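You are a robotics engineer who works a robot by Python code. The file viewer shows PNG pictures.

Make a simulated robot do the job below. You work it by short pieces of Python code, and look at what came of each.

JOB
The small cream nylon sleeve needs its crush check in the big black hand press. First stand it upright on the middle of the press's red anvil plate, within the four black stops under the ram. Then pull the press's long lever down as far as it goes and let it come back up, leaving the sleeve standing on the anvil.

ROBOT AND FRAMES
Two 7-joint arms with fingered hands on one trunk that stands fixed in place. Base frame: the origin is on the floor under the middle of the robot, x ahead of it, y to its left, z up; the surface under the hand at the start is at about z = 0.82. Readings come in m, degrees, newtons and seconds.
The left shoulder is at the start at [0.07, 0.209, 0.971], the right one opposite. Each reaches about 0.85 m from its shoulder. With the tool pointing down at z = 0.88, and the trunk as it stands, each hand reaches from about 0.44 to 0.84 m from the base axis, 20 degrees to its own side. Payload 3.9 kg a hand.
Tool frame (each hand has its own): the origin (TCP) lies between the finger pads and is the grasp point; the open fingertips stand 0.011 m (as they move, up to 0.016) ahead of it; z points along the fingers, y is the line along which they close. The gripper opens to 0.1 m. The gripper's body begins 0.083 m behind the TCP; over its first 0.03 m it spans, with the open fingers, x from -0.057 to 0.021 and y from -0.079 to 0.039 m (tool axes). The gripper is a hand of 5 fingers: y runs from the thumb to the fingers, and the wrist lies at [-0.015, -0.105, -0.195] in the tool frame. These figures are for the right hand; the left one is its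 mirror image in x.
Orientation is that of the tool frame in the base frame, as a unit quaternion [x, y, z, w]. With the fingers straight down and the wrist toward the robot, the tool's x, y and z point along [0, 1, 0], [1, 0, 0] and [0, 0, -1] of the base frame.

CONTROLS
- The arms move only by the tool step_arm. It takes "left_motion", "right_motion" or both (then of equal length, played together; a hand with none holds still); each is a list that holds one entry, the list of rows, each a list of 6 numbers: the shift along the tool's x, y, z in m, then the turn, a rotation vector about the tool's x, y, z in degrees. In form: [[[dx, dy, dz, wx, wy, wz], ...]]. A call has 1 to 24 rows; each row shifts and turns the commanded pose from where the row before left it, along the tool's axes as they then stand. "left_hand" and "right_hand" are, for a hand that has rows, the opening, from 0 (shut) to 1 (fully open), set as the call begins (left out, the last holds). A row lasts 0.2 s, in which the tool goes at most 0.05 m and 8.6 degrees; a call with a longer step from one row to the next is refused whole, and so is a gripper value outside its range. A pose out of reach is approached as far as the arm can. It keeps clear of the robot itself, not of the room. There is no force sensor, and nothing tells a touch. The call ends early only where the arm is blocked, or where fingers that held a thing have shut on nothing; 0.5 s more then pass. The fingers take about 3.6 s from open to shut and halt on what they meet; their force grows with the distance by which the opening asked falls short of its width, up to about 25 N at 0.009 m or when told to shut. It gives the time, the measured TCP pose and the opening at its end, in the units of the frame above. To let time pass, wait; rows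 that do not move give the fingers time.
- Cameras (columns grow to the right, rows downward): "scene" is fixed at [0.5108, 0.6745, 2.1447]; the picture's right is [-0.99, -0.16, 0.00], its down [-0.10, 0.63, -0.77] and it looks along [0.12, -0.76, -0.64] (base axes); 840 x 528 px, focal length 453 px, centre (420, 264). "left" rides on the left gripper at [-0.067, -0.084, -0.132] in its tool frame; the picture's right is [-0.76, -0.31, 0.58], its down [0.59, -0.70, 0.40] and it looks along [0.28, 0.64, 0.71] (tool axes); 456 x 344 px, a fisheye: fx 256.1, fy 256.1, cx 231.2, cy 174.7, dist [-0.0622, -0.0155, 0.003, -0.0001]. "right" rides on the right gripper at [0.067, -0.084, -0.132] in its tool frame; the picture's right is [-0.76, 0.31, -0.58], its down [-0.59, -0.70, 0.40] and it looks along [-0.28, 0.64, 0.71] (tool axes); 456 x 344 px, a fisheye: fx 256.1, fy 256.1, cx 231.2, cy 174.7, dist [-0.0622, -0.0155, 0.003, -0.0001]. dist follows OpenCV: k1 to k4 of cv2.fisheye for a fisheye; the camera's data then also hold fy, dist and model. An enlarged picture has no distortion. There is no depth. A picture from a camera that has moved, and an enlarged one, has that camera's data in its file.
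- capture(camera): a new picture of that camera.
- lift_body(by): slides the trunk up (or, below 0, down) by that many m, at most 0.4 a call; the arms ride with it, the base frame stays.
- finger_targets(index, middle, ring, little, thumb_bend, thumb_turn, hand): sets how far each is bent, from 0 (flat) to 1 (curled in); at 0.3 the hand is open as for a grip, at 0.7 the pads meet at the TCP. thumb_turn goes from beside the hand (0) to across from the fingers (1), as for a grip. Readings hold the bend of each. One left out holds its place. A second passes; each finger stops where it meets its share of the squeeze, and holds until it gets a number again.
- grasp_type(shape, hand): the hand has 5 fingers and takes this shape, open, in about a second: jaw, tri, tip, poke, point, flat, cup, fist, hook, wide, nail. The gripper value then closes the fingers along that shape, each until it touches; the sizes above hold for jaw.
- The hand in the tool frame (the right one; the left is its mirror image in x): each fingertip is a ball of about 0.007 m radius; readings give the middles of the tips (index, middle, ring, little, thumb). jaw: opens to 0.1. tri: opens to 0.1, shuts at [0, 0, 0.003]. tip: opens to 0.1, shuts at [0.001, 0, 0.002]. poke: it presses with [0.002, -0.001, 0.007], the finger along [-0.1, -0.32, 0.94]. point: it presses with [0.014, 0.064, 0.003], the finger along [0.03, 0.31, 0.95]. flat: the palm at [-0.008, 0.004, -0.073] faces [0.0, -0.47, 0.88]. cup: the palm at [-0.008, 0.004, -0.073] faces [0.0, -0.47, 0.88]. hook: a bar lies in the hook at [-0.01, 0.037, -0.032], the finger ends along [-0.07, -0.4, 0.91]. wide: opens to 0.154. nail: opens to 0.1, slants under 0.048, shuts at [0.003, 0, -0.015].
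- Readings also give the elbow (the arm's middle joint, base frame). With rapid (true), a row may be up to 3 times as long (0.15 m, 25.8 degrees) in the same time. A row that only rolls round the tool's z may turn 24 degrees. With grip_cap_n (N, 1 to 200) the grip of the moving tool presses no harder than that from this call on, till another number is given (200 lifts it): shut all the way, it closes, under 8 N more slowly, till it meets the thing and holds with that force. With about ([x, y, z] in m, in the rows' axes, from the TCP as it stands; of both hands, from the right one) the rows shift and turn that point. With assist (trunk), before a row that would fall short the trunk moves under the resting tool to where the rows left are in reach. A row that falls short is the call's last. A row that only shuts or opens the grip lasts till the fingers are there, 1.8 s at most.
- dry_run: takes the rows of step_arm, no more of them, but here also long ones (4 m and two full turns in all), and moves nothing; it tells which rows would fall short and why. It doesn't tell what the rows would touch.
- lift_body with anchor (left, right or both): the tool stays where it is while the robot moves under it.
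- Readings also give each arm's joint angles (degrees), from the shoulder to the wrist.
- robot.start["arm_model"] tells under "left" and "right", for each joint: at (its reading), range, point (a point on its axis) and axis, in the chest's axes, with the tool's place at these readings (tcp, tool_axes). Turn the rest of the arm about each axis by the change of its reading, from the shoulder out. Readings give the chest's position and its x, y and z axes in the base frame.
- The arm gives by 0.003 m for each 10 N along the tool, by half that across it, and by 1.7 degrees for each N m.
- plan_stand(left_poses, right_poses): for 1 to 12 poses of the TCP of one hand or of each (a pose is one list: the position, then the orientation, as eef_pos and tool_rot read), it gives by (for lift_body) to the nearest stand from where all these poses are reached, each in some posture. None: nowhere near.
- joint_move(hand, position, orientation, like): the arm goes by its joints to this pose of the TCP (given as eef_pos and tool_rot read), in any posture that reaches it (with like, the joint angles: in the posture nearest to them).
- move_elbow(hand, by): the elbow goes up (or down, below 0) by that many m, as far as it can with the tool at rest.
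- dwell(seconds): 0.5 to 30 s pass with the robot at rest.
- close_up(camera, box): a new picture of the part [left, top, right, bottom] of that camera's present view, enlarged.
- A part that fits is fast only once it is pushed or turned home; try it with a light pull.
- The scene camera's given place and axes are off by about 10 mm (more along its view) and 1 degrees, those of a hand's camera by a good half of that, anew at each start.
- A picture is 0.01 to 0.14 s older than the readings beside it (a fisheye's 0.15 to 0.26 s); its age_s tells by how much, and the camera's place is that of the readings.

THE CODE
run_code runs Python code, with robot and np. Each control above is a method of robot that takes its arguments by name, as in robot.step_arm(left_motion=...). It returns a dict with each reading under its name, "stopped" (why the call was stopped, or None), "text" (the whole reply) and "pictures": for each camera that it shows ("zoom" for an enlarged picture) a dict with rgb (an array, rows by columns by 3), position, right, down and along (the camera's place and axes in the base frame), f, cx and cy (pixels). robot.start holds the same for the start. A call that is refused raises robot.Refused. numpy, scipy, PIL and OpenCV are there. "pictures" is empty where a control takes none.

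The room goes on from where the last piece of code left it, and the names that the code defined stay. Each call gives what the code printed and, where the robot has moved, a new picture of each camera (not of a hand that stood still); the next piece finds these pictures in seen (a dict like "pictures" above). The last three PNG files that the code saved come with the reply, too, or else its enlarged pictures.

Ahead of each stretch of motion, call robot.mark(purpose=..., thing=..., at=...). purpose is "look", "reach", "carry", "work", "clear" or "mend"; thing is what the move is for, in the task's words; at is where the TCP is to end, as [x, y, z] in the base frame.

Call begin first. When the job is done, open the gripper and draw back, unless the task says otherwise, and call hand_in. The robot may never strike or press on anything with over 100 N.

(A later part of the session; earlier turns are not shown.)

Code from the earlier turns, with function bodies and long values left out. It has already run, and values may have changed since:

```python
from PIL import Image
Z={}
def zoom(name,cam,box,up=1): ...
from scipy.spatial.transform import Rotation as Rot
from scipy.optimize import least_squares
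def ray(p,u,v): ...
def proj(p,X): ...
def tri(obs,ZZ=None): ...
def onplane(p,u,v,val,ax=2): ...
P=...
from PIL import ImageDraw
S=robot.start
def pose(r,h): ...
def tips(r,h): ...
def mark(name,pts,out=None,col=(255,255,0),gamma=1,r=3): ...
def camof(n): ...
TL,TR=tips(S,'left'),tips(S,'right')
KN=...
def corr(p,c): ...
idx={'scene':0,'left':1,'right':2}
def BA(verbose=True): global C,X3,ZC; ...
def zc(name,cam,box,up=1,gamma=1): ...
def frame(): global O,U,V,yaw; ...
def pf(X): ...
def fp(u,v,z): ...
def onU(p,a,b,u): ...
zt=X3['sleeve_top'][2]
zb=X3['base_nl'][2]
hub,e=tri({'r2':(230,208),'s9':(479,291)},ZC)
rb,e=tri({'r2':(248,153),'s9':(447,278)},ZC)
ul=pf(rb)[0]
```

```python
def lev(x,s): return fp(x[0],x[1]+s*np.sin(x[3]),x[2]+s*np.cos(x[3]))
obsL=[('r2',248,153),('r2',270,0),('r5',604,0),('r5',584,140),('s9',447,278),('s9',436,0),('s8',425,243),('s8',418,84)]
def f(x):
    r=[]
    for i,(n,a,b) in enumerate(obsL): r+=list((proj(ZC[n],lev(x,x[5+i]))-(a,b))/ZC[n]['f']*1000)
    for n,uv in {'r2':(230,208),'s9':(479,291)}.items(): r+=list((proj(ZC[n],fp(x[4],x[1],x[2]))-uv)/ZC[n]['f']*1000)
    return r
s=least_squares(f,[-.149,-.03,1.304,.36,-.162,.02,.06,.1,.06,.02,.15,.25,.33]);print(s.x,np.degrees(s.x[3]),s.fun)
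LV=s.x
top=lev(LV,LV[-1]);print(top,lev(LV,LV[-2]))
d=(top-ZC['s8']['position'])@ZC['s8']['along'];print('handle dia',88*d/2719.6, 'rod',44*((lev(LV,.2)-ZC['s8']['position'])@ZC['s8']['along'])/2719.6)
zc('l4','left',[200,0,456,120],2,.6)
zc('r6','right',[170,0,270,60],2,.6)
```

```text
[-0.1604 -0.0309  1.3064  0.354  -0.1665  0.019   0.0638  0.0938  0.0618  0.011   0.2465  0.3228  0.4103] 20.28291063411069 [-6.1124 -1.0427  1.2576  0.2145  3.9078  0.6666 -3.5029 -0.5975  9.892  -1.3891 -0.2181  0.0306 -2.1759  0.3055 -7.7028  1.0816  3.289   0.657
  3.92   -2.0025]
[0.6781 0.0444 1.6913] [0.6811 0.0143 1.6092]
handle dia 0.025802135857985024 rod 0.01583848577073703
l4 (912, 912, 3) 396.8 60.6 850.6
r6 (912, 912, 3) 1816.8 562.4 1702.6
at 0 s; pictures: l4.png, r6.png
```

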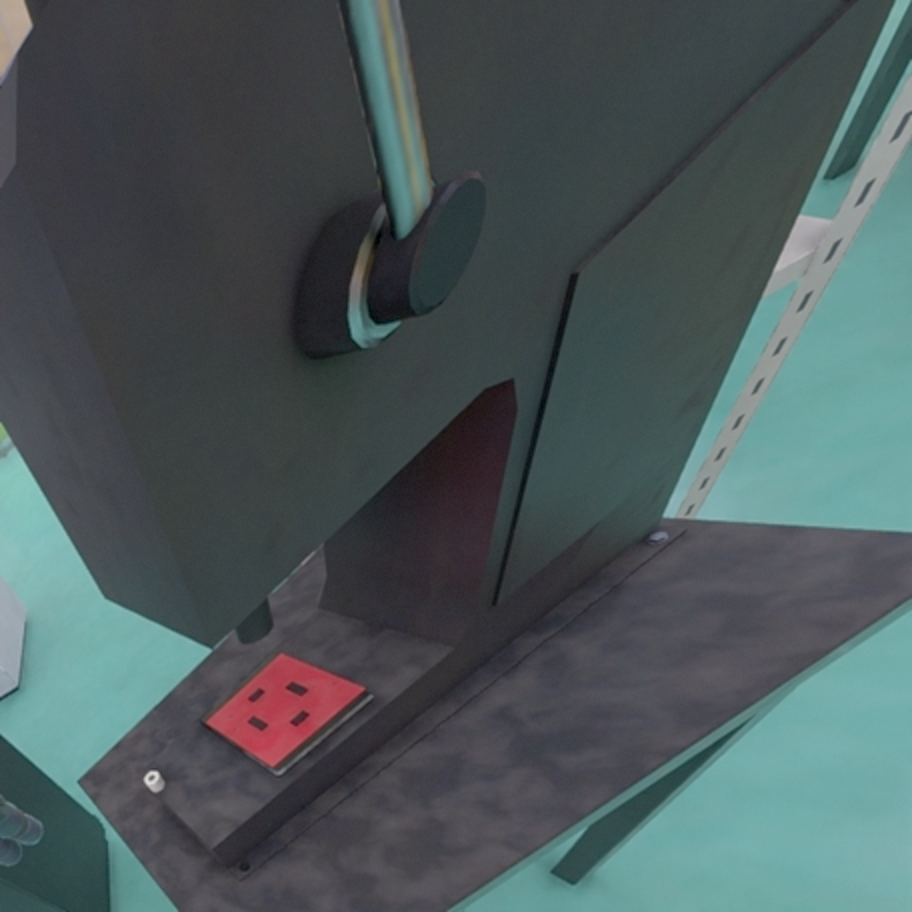

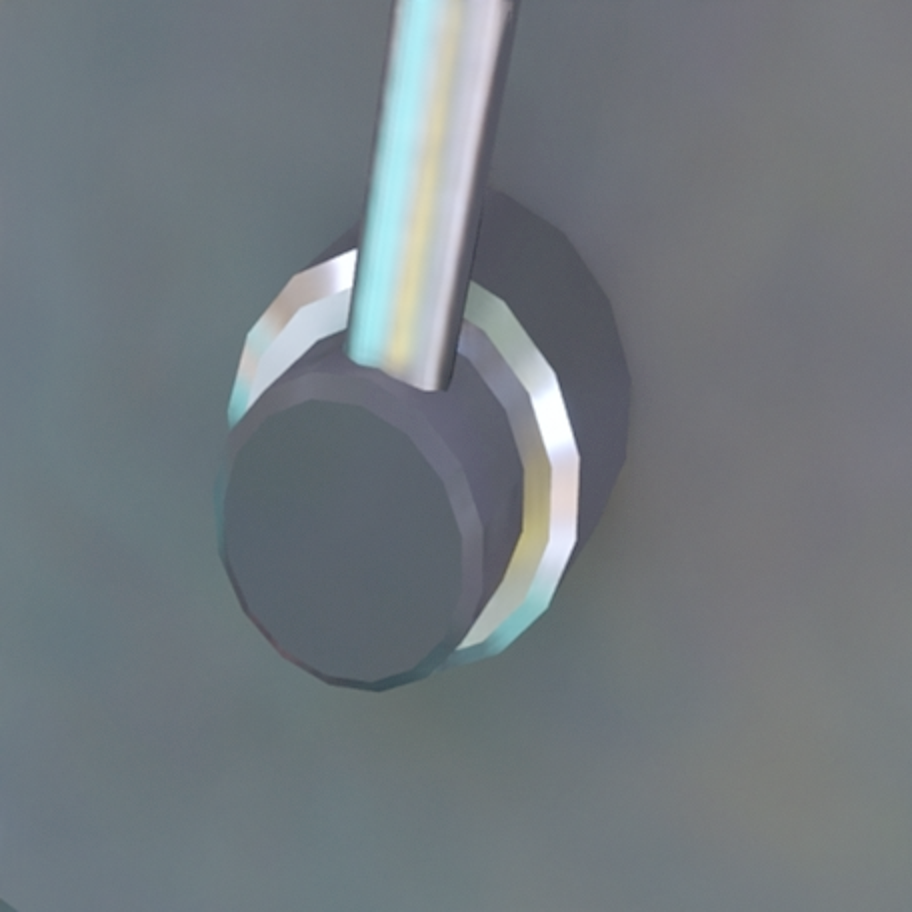

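```python
P['hub']={'r6':(342,540),'l4':(451,246),'s9':(479,291)}
P['bolt_nr']['l4']=(657,538);P['head_fl']={'l4':(105,596),'s2':(212,52)}
BA();frame()
def lev(x,s): return fp(x[0]+x[4]*s,x[1]+s*np.sin(x[3]),x[2]+s*np.cos(x[3]))
obsL=[('r6',400,365),('r6',454,0),('r5',604,0),('r5',584,140),('l4',369,0),('l4',406,190),('s9',447,278),('s9',436,0),('s8',425,243),('s8',418,84)]
hp=pf(X3['hub']);print(hp)
def f(x):
    r=[]
    for i,(n,a,b) in enumerate(obsL): r+=list((proj(ZC[n],lev(x,x[5+i]))-(a,b))/ZC[n]['f']*1000)
    r+=list((x[1:3]-hp[1:])*5000)
    return r
s=least_squares(f,[-.149,-.03,1.304,.36,0,.02,.06,.1,.06,.06,.02,.02,.15,.25,.33]);print(s.x,np.degrees(s.x[3]),s.fun)
LV=s.x;print(lev(LV,LV[-1]),lev(LV,LV[-2]))
```

```text
8.548694794419353
[[ 0.0004  0.0024 -0.0074  0.0038 -0.0054 -0.015 ]
 [ 0.0021 -0.0019  0.0032 -0.0055  0.0043  0.0052]
 [-0.0006 -0.0026  0.0023  0.0087 -0.0002  0.002 ]]
A_near_left [0.7724 0.0116 0.9261] [0.0028 0.0016 0.0043] [0.4 0.2 1.5]
B_far_left [0.9112 0.0262 0.9261] [0.0038 0.0019 0.0043] [0.9 1.  0.2]
C_far_right [ 0.9256 -0.112   0.9262] [0.0038 0.0024 0.0043] [1.  1.9 0.8]
D_near_right [ 0.787  -0.1268  0.9261] [0.0029 0.0022 0.0043] [0.4 1.  1.1]
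st_left [ 0.8451 -0.0176  0.9299] [0.0034 0.0018 0.0045] [0.5 1.  1. ]
st_far [ 0.889  -0.0461  0.93  ] [0.0037 0.002  0.0047] [0.7 1.  0.9]
st_right [ 0.852  -0.083   0.9297] [0.0034 0.0021 0.0045] [0.5 0.8 0.4]
st_near [ 0.8081 -0.0545  0.9301] [0.0031 0.0018 0.0043] [0.4 0.5 1.1]
sleeve_top [0.8809 0.1424 0.9366] [0.0038 0.0018 0.0047] [0.2 0.4 1.5]
tab_fl [1.1141 0.2741 0.8226] [0.0095 0.0038 0.0095] [0.6 0.8]
base_nl [0.7309 0.1365 0.9105] [0.0029 0.0016 0.0044] [1.  0.6 2.6]
bolt_nl [0.7196 0.116  0.8351] [0.0031 0.0017 0.0055] [0.4 0.5 0.7]
bolt_nr [ 0.7803 -0.4681  0.835 ] [0.0038 0.0053 0.0056] [0.5 1.4 0.3]
head_nl [0.7408 0.038  1.1738] [0.0021 0.0011 0.0023] [0.2 1.2 0.3]
col_n [ 0.7704 -0.2212  0.9107] [0.0032 0.0027 0.0045] [0.4 1.1]
hub [ 0.6902 -0.0966  1.3036] [0.0017 0.0012 0.0016] [0.8 0.7 1.1]
head_fl [0.9379 0.0573 1.1757] [0.0038 0.002  0.0034] [0.5 1.9]
[-0.1628 -0.0296  1.3036]
[-0.1488 -0.0298  1.3037  0.3581 -0.0472  0.0162  0.0514  0.095   0.0619  0.0819  0.0267  0.0117  0.2535  0.3308  0.4195] 20.51946041467227 [-1.4922 -0.2388  0.8732  0.1397  2.0094  0.3215 -2.5936 -0.415  -0.9788  0.1946  0.9187 -0.1827 -0.1091  0.0052 -0.936   0.0446  1.0532 -0.0502
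  0.8402 -0.0401 -1.0421  0.39  ]
[0.6693 0.0489 1.6966] [0.6767 0.0184 1.6136]
at 0 s; pictures: none, as the robot has not moved
```

```python
AM=S['arm_model']['left'];q0=np.array(AM['at']);RNG=np.array(AM['range'])
def fk(q,zc_=0.9711):
    R=Rot.identity();t=np.zeros(3);pts=[]
    for a,p,d in zip(AM['axis'],AM['point'],np.radians(np.array(q)-q0)):
        a=np.array(a)/np.linalg.norm(a);p=np.array(p);pts.append(R.apply(p)+t)
        r=Rot.from_rotvec(a*d);t=t+R.apply(p-r.apply(p));R=R*r
    off=np.array([0,0,zc_])
    return R.apply(AM['tcp'])+t+off,R*Rot.from_matrix(np.array(AM['tool_axes']).T),np.array(pts)+off
def ik(p,R,qi,zc_=0.9711,w=1e-3):
    def f(q):
        a,b,_=fk(q,zc_);return np.r_[(a-p)*100,(b*R.inv()).as_rotvec()*20,w*(q-qi)]
    s=least_squares(f,np.clip(qi,RNG[:,0]+.1,RNG[:,1]-.1),bounds=RNG.T);return s.x,np.linalg.norm(s.fun[:6])
for e in (2,10,20,30,40):
    q=q0.copy();q[3]=e;pts=fk(q)[2];print(e,np.linalg.norm(pts[5]-pts[1]))
# hand shape from mirrored views
pl,Rl=pose(S,'left');pr,Rr=pose(S,'right')
def handpt(a,b):
    o1,d1=ray(ZC['s5'],*a);o2,d2=ray(ZC['s6'],*b);m=np.array([-1,1,1])
    o1,d1=Rl.inv().apply(o1-pl),Rl.inv().apply(d1);o2,d2=Rr.inv().apply(o2-pr)*m,Rr.inv().apply(d2)*m
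    M1=np.eye(3)-np.outer(d1,d1);M2=np.eye(3)-np.outer(d2,d2);X=np.linalg.solve(M1+M2,M1@o1+M2@o2);return X,np.linalg.norm(M1@(X-o1))
for a,b in [((419,205),(382,141)),((510,191),(441,120)),((520,122),(440,158)),((429,134),(373,176))]: print(handpt(a,b))
RD=Rot.from_matrix(np.array([[0,1,0],[1,0,0],[0,0,-1.]]).T)
WR=np.array([.015,-.105,-.195]);SH=np.array([.07,.2087,.9711])
def att(roll,pitch,head):
    R=RD*Rot.from_euler('x',-pitch,degrees=True)*Rot.from_euler('y',roll,degrees=True)
    w=-R.apply(WR);return Rot.from_euler('z',head-np.degrees(np.arctan2(w[1],w[0])),degrees=True)*R
G=np.array([.881,.1424,.927]);Pl=np.array([*O[:2],.943])
for roll,pitch in [(0,35),(0,45),(40,20),(50,15),(55,10),(60,10),(65,10),(70,0),(-40,20),(-50,10),(-60,0)]:
    out=[]
    for T in (G,Pl):
        d=T-SH;R=att(roll,pitch,np.degrees(np.arctan2(d[1],d[0])));w=T+R.apply(WR);out+=[np.linalg.norm(w-SH),np.linalg.norm((w-SH)[:2])]
    print(roll,pitch,np.array(out),'x',R.apply([1,0,0]),'y',R.apply([0,1,0]),'cam',R.apply([-.067,-.084,-.132]),'wr',R.apply(WR))
```

```text
2 0.6259594434433159
10 0.6278208775841925
20 0.6258724861673461
30 0.6191896995369289
40 0.6078243276381653
(array([ 0.0232, -0.0026, -0.1149]), np.float64(0.002153399219989909))
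(array([ 0.0231, -0.0276, -0.13  ]), np.float64(0.0009482403117810383))
(array([-0.0011, -0.0286, -0.129 ]), np.float64(0.0011919483250028727))
(array([-0.001 , -0.0017, -0.115 ]), np.float64(0.0011831829394168532))
0 35 [0.6178 0.6153 0.6266 0.6225] x [0.2428 0.9701 0.    ] y [ 0.7946 -0.1989  0.5736] cam [-0.1565 -0.0299  0.0599] wr [-0.1883  0.0626  0.0995]
0 45 [0.6014 0.601  0.6093 0.6083] x [0.2477 0.9688 0.    ] y [ 0.6851 -0.1752  0.7071] cam [-0.1646 -0.0271  0.0339] wr [-0.2018  0.0671  0.0636]
40 20 [0.6268 0.6229 0.636  0.6302] x [0.5018 0.6192 0.604 ] y [ 0.5386 -0.7701  0.342 ] cam [-0.1682  0.0029  0.0258] wr [-0.181   0.0602  0.1135]
50 15 [0.6211 0.6181 0.6301 0.6254] x [0.4907 0.4601 0.7399] y [ 0.4236 -0.8681  0.2588] cam [-0.169   0.0175  0.0106] wr [-0.1856  0.0617  0.105 ]
55 10 [0.6205 0.6176 0.6295 0.6249] x [0.4833 0.34   0.8067] y [ 0.3561 -0.9182  0.1736] cam [-0.1679  0.0275  0.0059] wr [-0.1861  0.0619  0.104 ]
60 10 [0.6128 0.611  0.6215 0.6183] x [0.4247 0.3038 0.8529] y [ 0.3179 -0.9321  0.1736] cam [-0.1671  0.0319 -0.0067] wr [-0.1923  0.0639  0.0906]
65 10 [0.6061 0.6053 0.6144 0.6125] x [0.3592 0.2727 0.8925] y [ 0.2844 -0.9428  0.1736] cam [-0.1653  0.0357 -0.0194] wr [-0.1978  0.0658  0.0763]
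70 0 [0.6081 0.6069 0.6165 0.6142] x [0.3344 0.0719 0.9397] y [ 0.2102 -0.9777  0.    ] cam [-0.1613  0.0512 -0.0178] wr [-0.1962  0.0652  0.0808]
-40 20 [0.6154 0.6133 0.6242 0.6205] x [-0.1199  0.7879 -0.604 ] y [0.8539 0.3922 0.342 ] cam [-0.1305 -0.0231  0.1068] wr [-0.1902  0.0632  0.0954]
-50 10 [0.6146 0.6126 0.6233 0.6198] x [-0.2476  0.6079 -0.7544] y [0.8179 0.5486 0.1736] cam [-0.1207 -0.011   0.1195] wr [-0.1909  0.0635  0.0939]
-60 0 [0.6098 0.6084 0.6183 0.6157] x [-0.327   0.3782 -0.866 ] y [0.7565 0.654  0.    ] cam [-0.1164  0.0062  0.124 ] wr [-0.1948  0.0647  0.0845]
at 0 s; pictures: none, as the robot has not moved
```

```python
robot.mark(purpose='reach',thing='cream nylon sleeve',at=[0.881,0.142,0.928])
r=robot.grasp_type(shape='tip',hand='left');print(r['text'])
zc('s11','scene',[400,390,500,478]);
zc('l5','left',[130,120,330,340],2,.6)
```

```text
t: 0.9
left_eef_pos: [0.5279, 0.2092, 1.2932]
left_tool_rot: [0.707, 0.707, 0.0, 0.001]
left_finger_gap: 0.0999
left_shape: tip
left_bend: [0.3, 0.89, 0.9, 0.91, 0.29, 0.98]
left_fingertips: [[-0.0009, 0.0548, 0.0002], [0.0085, -0.0101, -0.0288], [0.0236, -0.0149, -0.0343], [0.0351, -0.0128, -0.0413], [0.0001, -0.0577, 0.0032]]
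left_joint angles: [155.8, 7.3, 30.1, 21.6, 13.6, -124.5, 47.4]
left_elbow: [0.2123, 0.2298, 1.2214]
right_eef_pos: [0.5275, -0.2086, 1.2923]
right_tool_rot: [0.707, 0.708, 0.0, 0.0]
right_finger_gap: 0.0999
right_shape: jaw
right_bend: [0.3, 0.3, 0.3, 0.3, 0.3, 0.98]
right_fingertips: [[0.0061, 0.0545, -0.0001], [-0.0114, 0.0578, 0.0047], [-0.0279, 0.0569, -0.0003], [-0.0436, 0.053, -0.0208], [0.0004, -0.0591, 0.0029]]
right_joint angles: [155.9, 7.3, 30.1, 21.8, 13.5, -124.4, 47.3]
right_elbow: [0.2145, -0.2328, 1.2261]
trunk travel left (down, up): [-0.613, 0.227]
chest position: [-0.0001, -0.0011, 0.9711]
chest axes: [[1.0, 0.0, 0.0], [0.0, 1.0, 0.0], [0.0, 0.0, 1.0]]
s11 (528, 840, 3) 2719.6 240.0 -756.0
l5 (912, 912, 3) 831.2 462.0 193.2
at 1 s; pictures: scene, s11.png, l5.png
```

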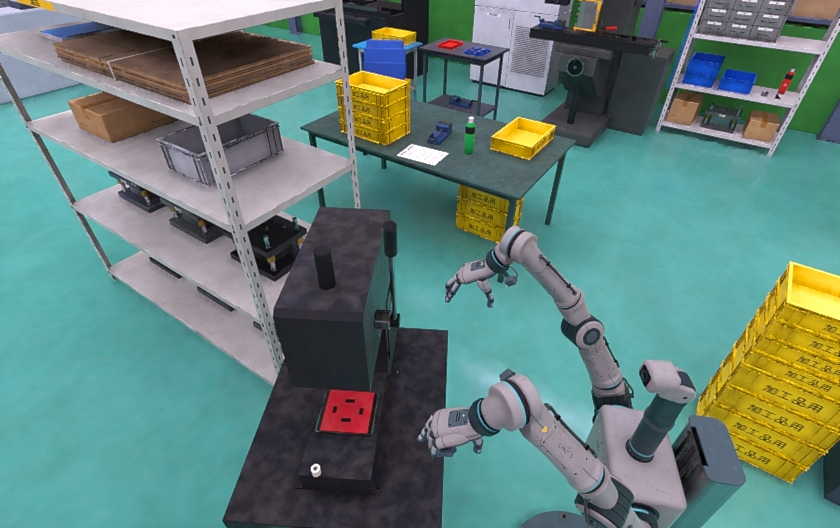

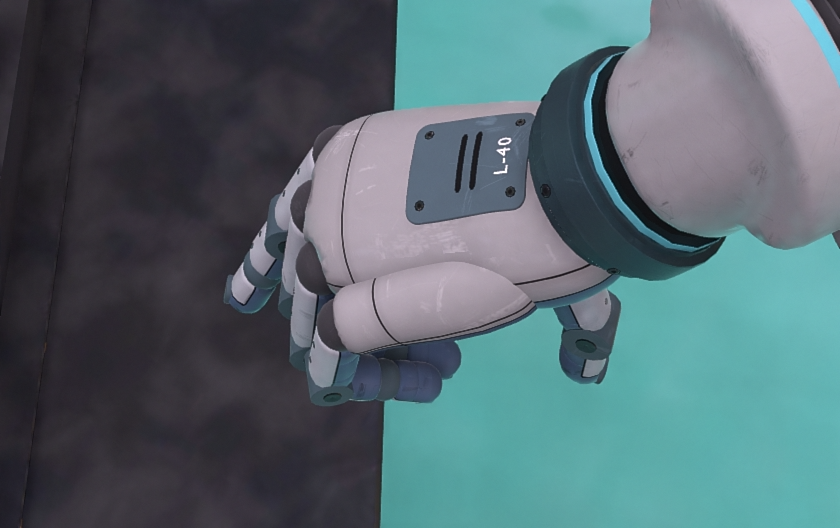

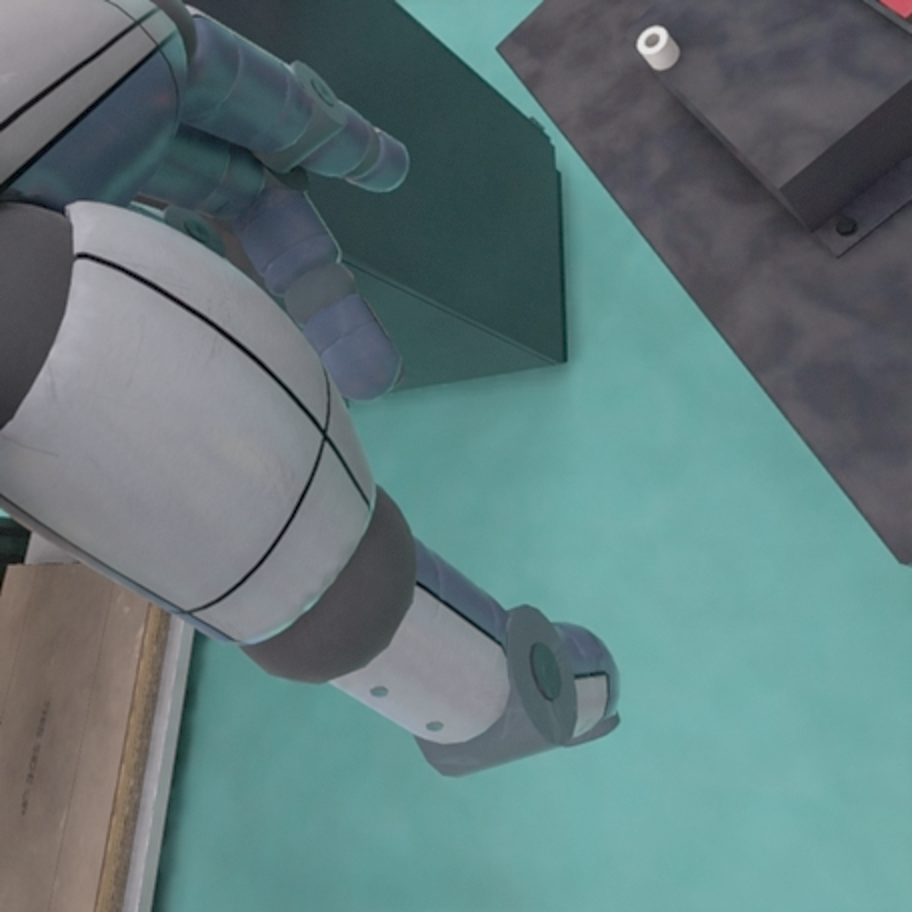

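```python
cur=r
def toolpt(n,uv,x):
    o,d=ray(ZC[n],*uv);o,d=Rl.inv().apply(o-pl),Rl.inv().apply(d);return o+d*(x-o[0])/d[0]
for x in (.046,.05,.054): print('little PIP cap',toolpt('s11',(332,398),x))
print('little tip',toolpt('s11',(422,382),.0351))
def rows_from(p0,R0,poses):
    rows=[];p,R=np.array(p0),R0
    for q,Q in poses:
        rows.append([*R.inv().apply(q-p),*np.degrees((R.inv()*Q).as_rotvec())]);p,R=np.array(q),Q
    return [[[float(a) for a in r] for r in rows]]
def line(p0,R0,p1,R1,n,ease=False):
    rv=(R0.inv()*R1).as_rotvec();o=[]
    for i in range(1,n+1):
        s=i/n
        if ease: s=s*s*(3-2*s)
        o.append((p0+(p1-p0)*s,R0*Rot.from_rotvec(rv*s)))
    return o
p0,R0=pose(cur,'left')
for roll,pitch in [(-48,12),(-50,12)]:
    RG=att(roll,pitch,-8);RP=att(roll,pitch,-18)
    print(RG.apply(np.array(cur['left_fingertips']))[:,2])
    way=[(G+[-.06,.03,.08],RG),(G+[0,0,.03],RG),(G,RG),(G+[0,0,.04],RG),(Pl+[0,0,.025],RP),(Pl,RP)]
    print(robot.dry_run(left_motion=rows_from(p0,R0,way))['text'])
    print(robot.plan_stand(left_poses=[[*map(float,p),*map(float,R.as_quat())] for p,R in way]))
    q=q0
    for p,R in line(p0,R0,*way[0],6)+way[1:]:
        q,e=ik(p,R,q);print(q.round(1),round(e,3),fk(q)[2][3])
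```

```text
little PIP cap [ 0.046   0.0201 -0.0356]
little PIP cap [ 0.05    0.0197 -0.0433]
little PIP cap [ 0.054   0.0194 -0.051 ]
little tip [ 0.0351 -0.007  -0.0342]
[ 0.0119  0.0106  0.0022 -0.0011 -0.0142]
every row is in reach
left fingertips at the last pose, as now bent (base frame): [[0.894, -0.022, 0.954], [0.823, -0.033, 0.952], [0.813, -0.023, 0.944], [0.809, -0.012, 0.941], [0.802, -0.082, 0.928]]
{'stopped': None, 'text': 'by: None', 'by': None, 'pictures': {}}
[162.8  13.5  25.1  46.9   1.2 -94.3  45.2] 0.001 [0.1794 0.2637 1.2336]
[163.2  15.1  20.9  59.1  -5.8 -72.9  47.4] 0.0 [0.1775 0.2735 1.2321]
[160.7  14.2  16.6  66.2 -10.7 -53.9  51. ] 0.0 [0.1899 0.271  1.2273]
[155.5  10.9  12.   69.2 -13.5 -36.6  55.9] 0.0 [0.2143 0.2572 1.2175]
[147.6   5.5   6.6  68.  -13.6 -21.5  62.1] 0.0 [0.2488 0.233  1.1977]
[136.7  -1.5  -0.7  61.7 -10.2 -10.1  70. ] 0.0 [0.2892 0.2016 1.1604]
[114.   -4.   -1.1  30.5  -8.2 -20.4  74.9] 0.001 [0.3447 0.1889 1.0609]
[112.9  -4.9  -3.3  33.7  -9.1 -15.5  75.7] 0.0 [0.3461 0.1859 1.0556]
[114.1  -3.8  -0.5  28.9  -7.5 -22.2  74.5] 0.0 [0.3446 0.1896 1.0613]
[108.4 -18.7  -0.6  16.8  -7.1 -30.1  83.2] 0.001 [0.3385 0.1168 1.0291]
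[110.  -19.6  -3.   23.8  -8.5 -23.9  84.6] 0.0 [0.3357 0.1135 1.0363]
[ 0.0119  0.0096  0.0008 -0.003  -0.0141]
every row is in reach
left fingertips at the last pose, as now bent (base frame): [[0.894, -0.021, 0.954], [0.823, -0.033, 0.951], [0.812, -0.023, 0.943], [0.808, -0.012, 0.939], [0.803, -0.083, 0.928]]
{'stopped': None, 'text': 'by: None', 'by': None, 'pictures': {}}
[163.   13.7  25.1  47.4   1.1 -93.8  45.3] 0.001 [0.1782 0.2647 1.2339]
[163.6  15.4  20.8  59.9  -6.1 -72.   47.5] 0.0 [0.1756 0.2749 1.2326]
[161.2  14.4  16.3  67.3 -11.  -52.5  51.2] 0.0 [0.1875 0.2724 1.2281]
[156.   11.   11.5  70.5 -13.6 -34.6  56.2] 0.0 [0.2119 0.2578 1.2188]
[148.1   5.3   5.9  69.4 -13.3 -19.   62.3] 0.0 [0.2468 0.232  1.1993]
[137.   -2.2  -1.7  63.2  -9.1  -7.2  70.1] 0.0 [0.288  0.1986 1.1616]
[115.2  -4.9  -3.4  33.6  -7.1 -16.6  75.8] 0.001 [0.3426 0.186  1.0665]
[113.7  -5.8  -5.7  36.2  -7.7 -12.   76.5] 0.0 [0.3446 0.1824 1.0595]
[115.4  -4.6  -2.9  32.3  -6.4 -18.3  75.4] 0.0 [0.3422 0.1869 1.0677]
[111.9 -19.7  -3.8  23.9  -5.8 -24.3  84.8] 0.0 [0.3333 0.1133 1.0452]
[111.8 -20.8  -6.2  28.   -6.9 -19.6  86.1] 0.0 [0.3321 0.1094 1.0443]
at 1 s; pictures: scene
```

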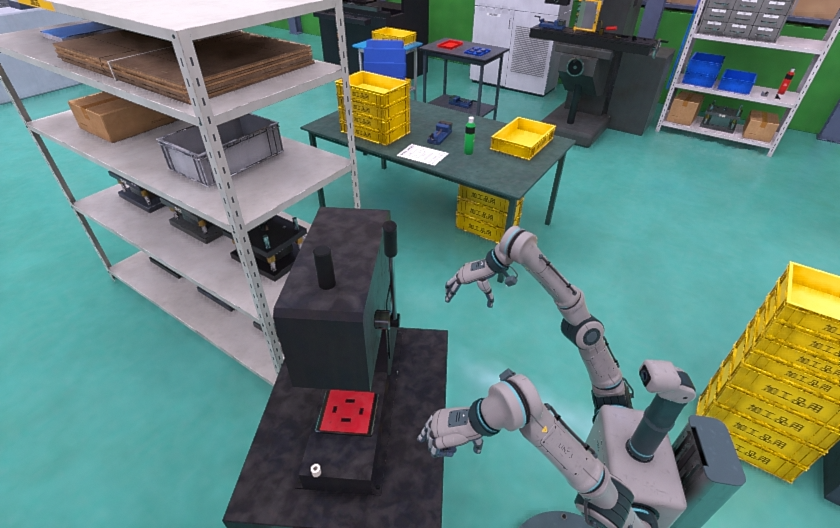

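```python
RG=att(-50,12,-8);RP=att(-50,12,-18)
G=np.array([.881,.1424,.9285])
cmd=pose(cur,'left');LOG=[]
def go(poses,hand=None,quiet=False,**kw):
    global cmd,cur
    a=dict(left_motion=rows_from(*cmd,poses),**kw)
    if hand is not None:a['left_hand']=hand
    cur=robot.step_arm(**a);cmd=(np.array(poses[-1][0]),poses[-1][1]);LOG.append((cmd,cur))
    p,R=pose(cur,'left')
    if not quiet or cur['stopped']:
        print('\n'.join(l for l in cur['text'].split('\n') if not l.startswith(('right','chest axes'))))
        print('stopped',cur['stopped'],'err mm',(p-cmd[0])*1000,'deg',np.degrees((R*cmd[1].inv()).as_rotvec()))
    return cur
PRE=G+[-.032,.022,.055]
robot.mark(purpose='reach',thing='cream nylon sleeve',at=G.tolist())
go(line(*cmd,PRE,RG,16,True),hand=0.5);
```

```text
t: 4.5
left_eef_pos: [0.8479, 0.1646, 0.9826]
left_tool_rot: [0.396, 0.812, -0.079, 0.422]
left_finger_gap: 0.0503
left_shape: tip
left_bend: [0.5, 0.91, 0.94, 0.96, 0.49, 1.0]
left_fingertips: [[-0.0005, 0.0321, 0.0036], [0.0088, -0.0119, -0.0326], [0.0241, -0.0169, -0.041], [0.0335, -0.0152, -0.049], [-0.0004, -0.0337, 0.0031]]
left_joint angles: [128.6, -3.0, -2.3, 52.9, -7.8, -9.7, 71.1]
left_elbow: [0.3113, 0.1962, 1.1278]
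left joints allow a turn about the tool's z of: [30.0, -30.0]
trunk travel left (down, up): [-0.613, 0.227]
chest position: [-0.0, -0.0011, 0.9711]
stopped None err mm [-1.1  0.2 -0.9] deg [0.0519 0.2176 0.0491]
at 4 s; pictures: scene, left
```

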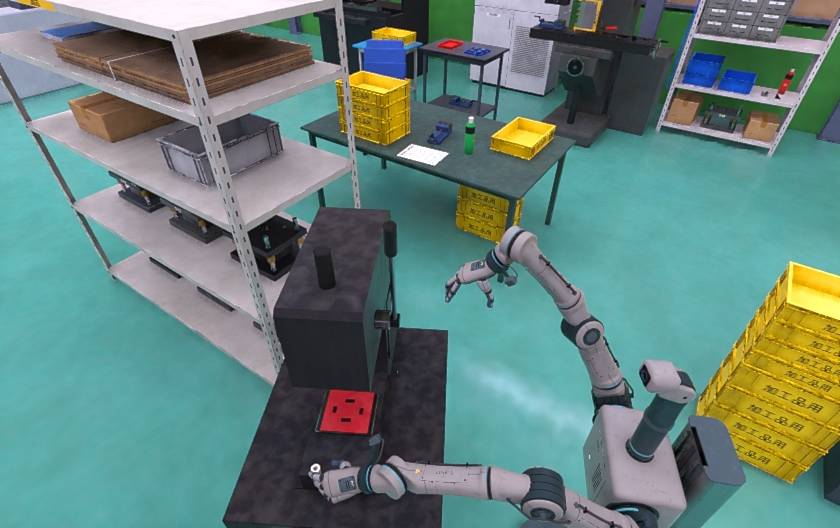

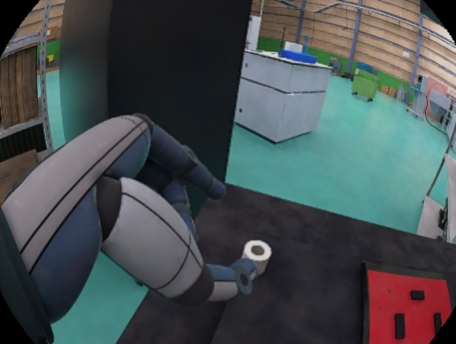

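```python
T1=tips(cur,'left')
zc('l6','left',[195,170,315,300],2);mark('l6',[*T1,X3['sleeve_top'],X3['tab_fl']],gamma=.6)
zc('l7','left',[350,244,456,344],2);mark('l7',list(X3.values()),gamma=.7)
zc('s12','scene',[280,430,370,518],2);mark('s12',[*T1,X3['sleeve_top']],gamma=.7)
```

```text
l6 (912, 912, 3) 1540.8 282.0 28.8
l7 (912, 912, 3) 496.6 -153.2 -153.2
s12 (1056, 1680, 3) 5439.2 1980.0 -1992.0
at 4 s; pictures: l6.png, l7.png, s12.png
```

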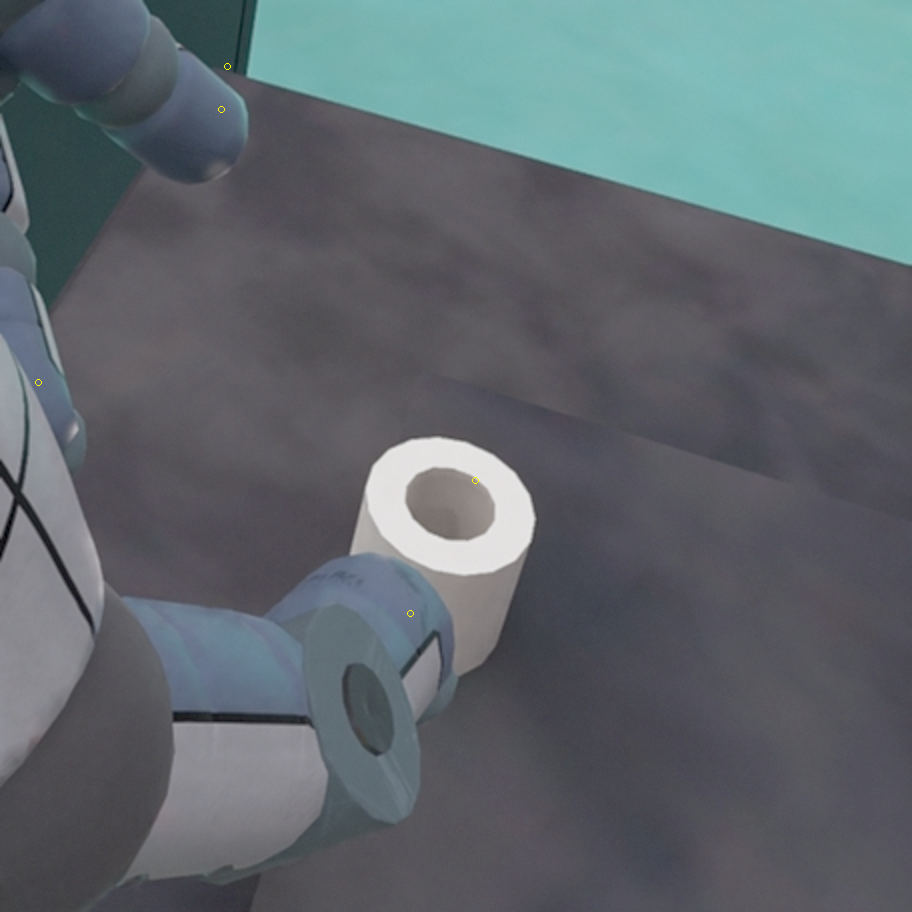

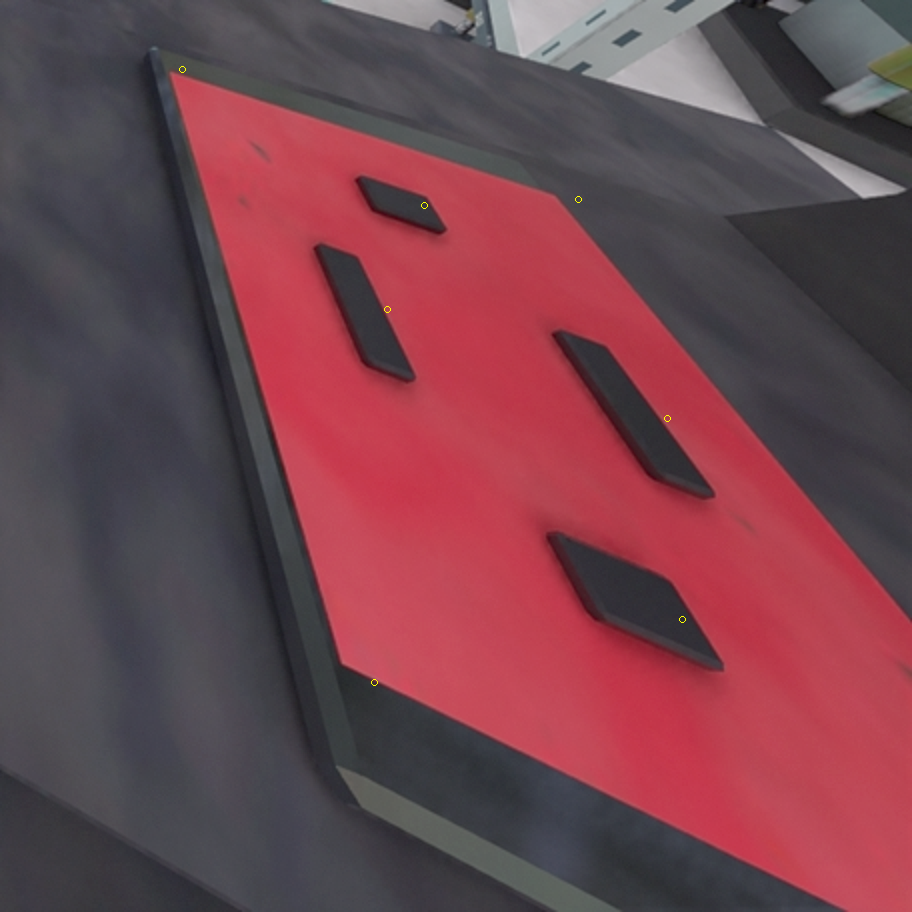

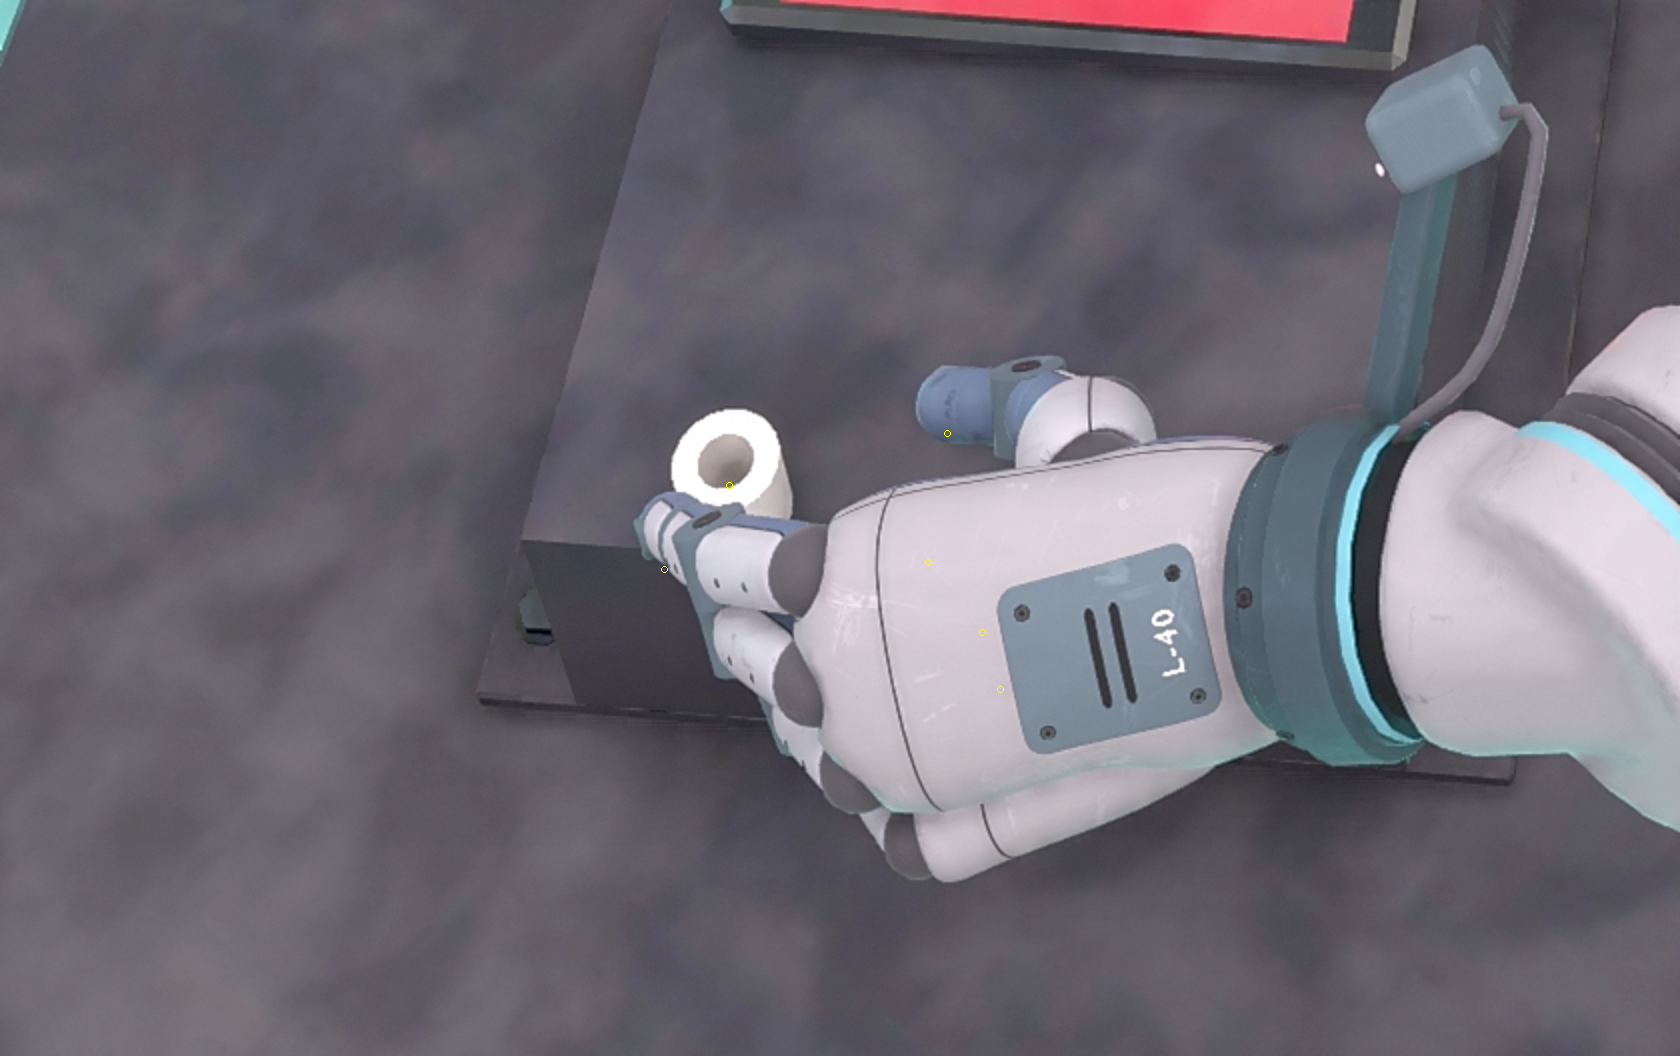

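```python
P['sleeve_top']['l6']=(450,503);P['sleeve_top']['s10']=(846,521)
P['A_near_left']['l7']=(341,663);P['B_far_left']['l7']=(170,71);P['C_far_right']['l7']=(556,196)
P['st_far']['l7']=(402,202);P['st_left']['l7']=(364,305);P['st_right']['l7']=(631,406);P['st_near']['l7']=(634,593)
KN+=[('l6',T1[0],(192,127),10),('l6',T1[4],(380,628),18),('s12',T1[4],(952,404),8)]
p1,R1=pose(cur,'left')
HF=[('s5',pl,Rl,1,[(419,205),(510,191),(520,122),(429,134)]),('s6',pr,Rr,-1,[(382,141),(441,120),(440,158),(373,176)]),
('s12',p1,R1,1,[(1048,733),(1198,696),(1173,573),(1022,613)])]
def BA(verbose=True):
    global C,X3,ZC,HP
    names=list(P);x0=np.concatenate([np.zeros(18),[.023,-.002,-.115,.023,-.028,-.13,-.001,-.028,-.13,-.001,-.002,-.115]]+[tri(P[k])[0] for k in names])
    used=set(n for k in P for n in P[k])|set(k[0] for k in KN)|set(k[0] for k in HF)
    def res(x):
        c=x[:18].reshape(3,6);H=x[18:30].reshape(4,3);X=dict(zip(names,x[30:].reshape(-1,3)));r=[]
        zc={n:corr(Z[n],c[idx[camof(n)]]) for n in used}
        for k in names:
            for n,uv in P[k].items(): r+=list((proj(zc[n],X[k])-uv)/(4 if n=='l7' else max(1.2,Z[n]['f']*0.0015)))
        for n,Xk,uv,s in KN: r+=list((proj(zc[n],Xk)-uv)/s)
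        for n,p,R,m,uvs in HF:
            for h,uv in zip(H,uvs): r+=list((proj(zc[n],p+R.apply(h*[m,1,1]))-uv)/(Z[n]['f']*.0012))
        r+=list(c[0]/[.007,.007,.012,.012,.012,.012]);r+=list(c[1]/([.004]*3+[.007]*3));r+=list(c[2]/([.004]*3+[.007]*3))
        zs=np.array([X[k][2] for k in names[:4]]);r+=list((zs-zs.mean())/.0004)
        r+=[(X['bolt_nl'][2]-X['bolt_nr'][2])/.001,(X['base_nl'][2]-X['col_n'][2])/.001]
        return np.array(r)
    s=least_squares(res,x0,loss='soft_l1',x_scale=0.01)
    C=s.x[:18].reshape(3,6);HP=s.x[18:30].reshape(4,3);X3=dict(zip(names,s.x[30:].reshape(-1,3)))
    ZC={n:corr(Z[n],C[idx[camof(n)]]) for n in Z}
    sd=np.sqrt(np.diag(np.linalg.inv(s.jac.T@s.jac)))[30:].reshape(-1,3)
    if verbose:
        print(s.cost);print(C)
        for k,e in zip(names,sd): print(k,X3[k],e,np.round([np.linalg.norm(proj(ZC[n],X3[k])-uv) for n,uv in P[k].items()],1))
BA();frame();print(O,yaw)
def mark(name,pts,out=None,col=(255,255,0),gamma=1,r=3):
    p=ZC[name];im=Image.fromarray((255*(p['rgb']/255.)**gamma).astype(np.uint8));d=ImageDraw.Draw(im)
    for X in pts:
        u,v=proj(p,X);d.ellipse([u-r,v-r,u+r,v+r],outline=col)
    im.save((out or name)+'.png')
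for n,Xk,uv,s in KN: print(n,proj(ZC[n],Xk)-uv)
```

```text
14.648216063453203
[[ 0.0036  0.0006 -0.0102  0.0023 -0.0095 -0.0174]
 [ 0.0023 -0.0027  0.0021 -0.0099  0.0035  0.0057]
 [-0.0002 -0.0032  0.0028  0.0055  0.0003 -0.0005]]
A_near_left [0.7751 0.0113 0.9201] [0.0011 0.0009 0.0016] [1.2 0.3 0.3 1.2]
B_far_left [0.9148 0.0261 0.9201] [0.0016 0.001  0.0016] [1.2 1.3 0.8 0.4]
C_far_right [ 0.9294 -0.1134  0.9203] [0.0017 0.0012 0.0016] [0.5 1.8 1.3 1.8]
D_near_right [ 0.7898 -0.1286  0.9201] [0.0014 0.0011 0.0016] [0.2 0.4 1.4]
st_left [ 0.8484 -0.0182  0.9239] [0.0015 0.001  0.0018] [0.4 1.2 0.4 1.4]
st_far [ 0.8929 -0.0469  0.9237] [0.0017 0.0011 0.0019] [0.7 1.1 0.5 1.1]
st_right [ 0.8556 -0.0842  0.9236] [0.0014 0.0011 0.0017] [0.4 1.  0.3 1.7]
st_near [ 0.8118 -0.0556  0.9235] [0.0013 0.0011 0.0016] [1.3 1.8 0.7 2.9]
sleeve_top [0.8835 0.1429 0.9305] [0.0017 0.0007 0.0019] [2.1 1.  1.7 1.  2.9]
tab_fl [1.1246 0.2788 0.8099] [0.0062 0.0024 0.0057] [0.4 0.5]
base_nl [0.7325 0.1371 0.9049] [0.0016 0.0011 0.0024] [1.4 0.8 3.9]
bolt_nl [0.7214 0.1165 0.8273] [0.0015 0.0011 0.0028] [0.6 0.8 2.6]
bolt_nr [ 0.7839 -0.474   0.8271] [0.0024 0.0034 0.0029] [1.  1.3 0.7]
head_nl [0.7421 0.0376 1.1719] [0.0014 0.0008 0.0015] [0.5 0.6 0.6]
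col_n [ 0.7729 -0.2237  0.905 ] [0.002  0.0016 0.0025] [0.4 0.9]
hub [ 0.6907 -0.0971  1.303 ] [0.0015 0.001  0.0011] [0.3 0.4 3.6]
head_fl [0.9404 0.0577 1.1733] [0.0027 0.0017 0.0025] [0.7 2.8]
[ 0.8522 -0.0511  0.9202] 6.036929159892423
l3 [ 1.9809 -0.5287]
l3 [3.9458 3.282 ]
l3 [ 1.2115 -5.1157]
l3 [-6.2523 -2.6324]
r4 [-2.9491  0.4532]
r4 [-4.2418 -3.1966]
r4 [-2.5257 -2.1412]
r4 [1.7754 7.9953]
s6 [1.0959 0.4453]
s6 [ 2.4176 -0.0712]
s5 [-1.8391 -0.1861]
l6 [ 4.786  -9.0423]
l6 [5.3278 3.9696]
s12 [-0.8632 -0.8156]
at 4 s; pictures: none, as the robot has not moved
```

```python
PC=np.array([-.0005,-.0005,.003])
SL=X3['sleeve_top'].copy()
G=np.array([SL[0]+.0007,SL[1],.905+.0175])-RG.apply(PC);print(G)
def bez(pts,R0,R1,n,ease=True):
    from math import comb
    m=len(pts)-1;rv=(R0.inv()*R1).as_rotvec();o=[]
    for i in range(1,n+1):
        s=i/n
        if ease:s=s*s*(3-2*s)
        o.append((sum(comb(m,k)*s**k*(1-s)**(m-k)*np.array(pts[k]) for k in range(m+1)),R0*Rot.from_rotvec(rv*s)))
    return o
robot.mark(purpose='reach',thing='cream nylon sleeve',at=G.tolist())
go(bez([cmd[0],G+[-.002,.003,.036],G],RG,RG,8),hand=0.45)
T2=tips(cur,'left');print(T2)
zc('l8','left',[190,160,300,290],2);mark('l8',[*T2,SL],gamma=.6)
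zc('s13','scene',[270,430,360,518],1);mark('s13',[*T2,SL],gamma=.7)
zc('r7','right',[60,45,125,110],2);mark('r7',[*T2,SL],gamma=.7)
```

```text
[0.8825 0.145  0.9241]
t: 6.4
left_eef_pos: [0.8807, 0.1447, 0.9253]
left_tool_rot: [0.396, 0.812, -0.079, 0.422]
left_finger_gap: 0.043
left_shape: tip
left_bend: [0.51, 0.91, 0.94, 0.96, 0.54, 1.0]
left_fingertips: [[-0.0001, 0.0285, 0.0044], [0.009, -0.0107, -0.0334], [0.0241, -0.0169, -0.041], [0.0338, -0.0154, -0.0492], [-0.0007, -0.0302, 0.0028]]
left_joint angles: [113.0, -5.5, -5.9, 35.3, -5.9, -12.4, 74.8]
left_elbow: [0.3424, 0.1848, 1.0569]
left joints allow a turn about the tool's z of: [30.0, -10.0]
trunk travel left (down, up): [-0.613, 0.227]
chest position: [-0.0009, -0.0001, 0.9713]
stopped None err mm [-1.7993 -0.2572  1.1845] deg [0.0519 0.2176 0.0491]
[[0.9037 0.1618 0.9285]
 [0.8493 0.1581 0.9375]
 [0.8352 0.1661 0.9297]
 [0.828  0.1765 0.9279]
 [0.8612 0.1226 0.9178]]
l8 (912, 912, 3) 1607.0 354.6 94.4
s13 (528, 840, 3) 2719.6 1050.0 -996.0
r7 (912, 912, 3) 1738.0 1709.6 1346.8
at 6 s; pictures: scene, left, l8.png, s13.png, r7.png
```

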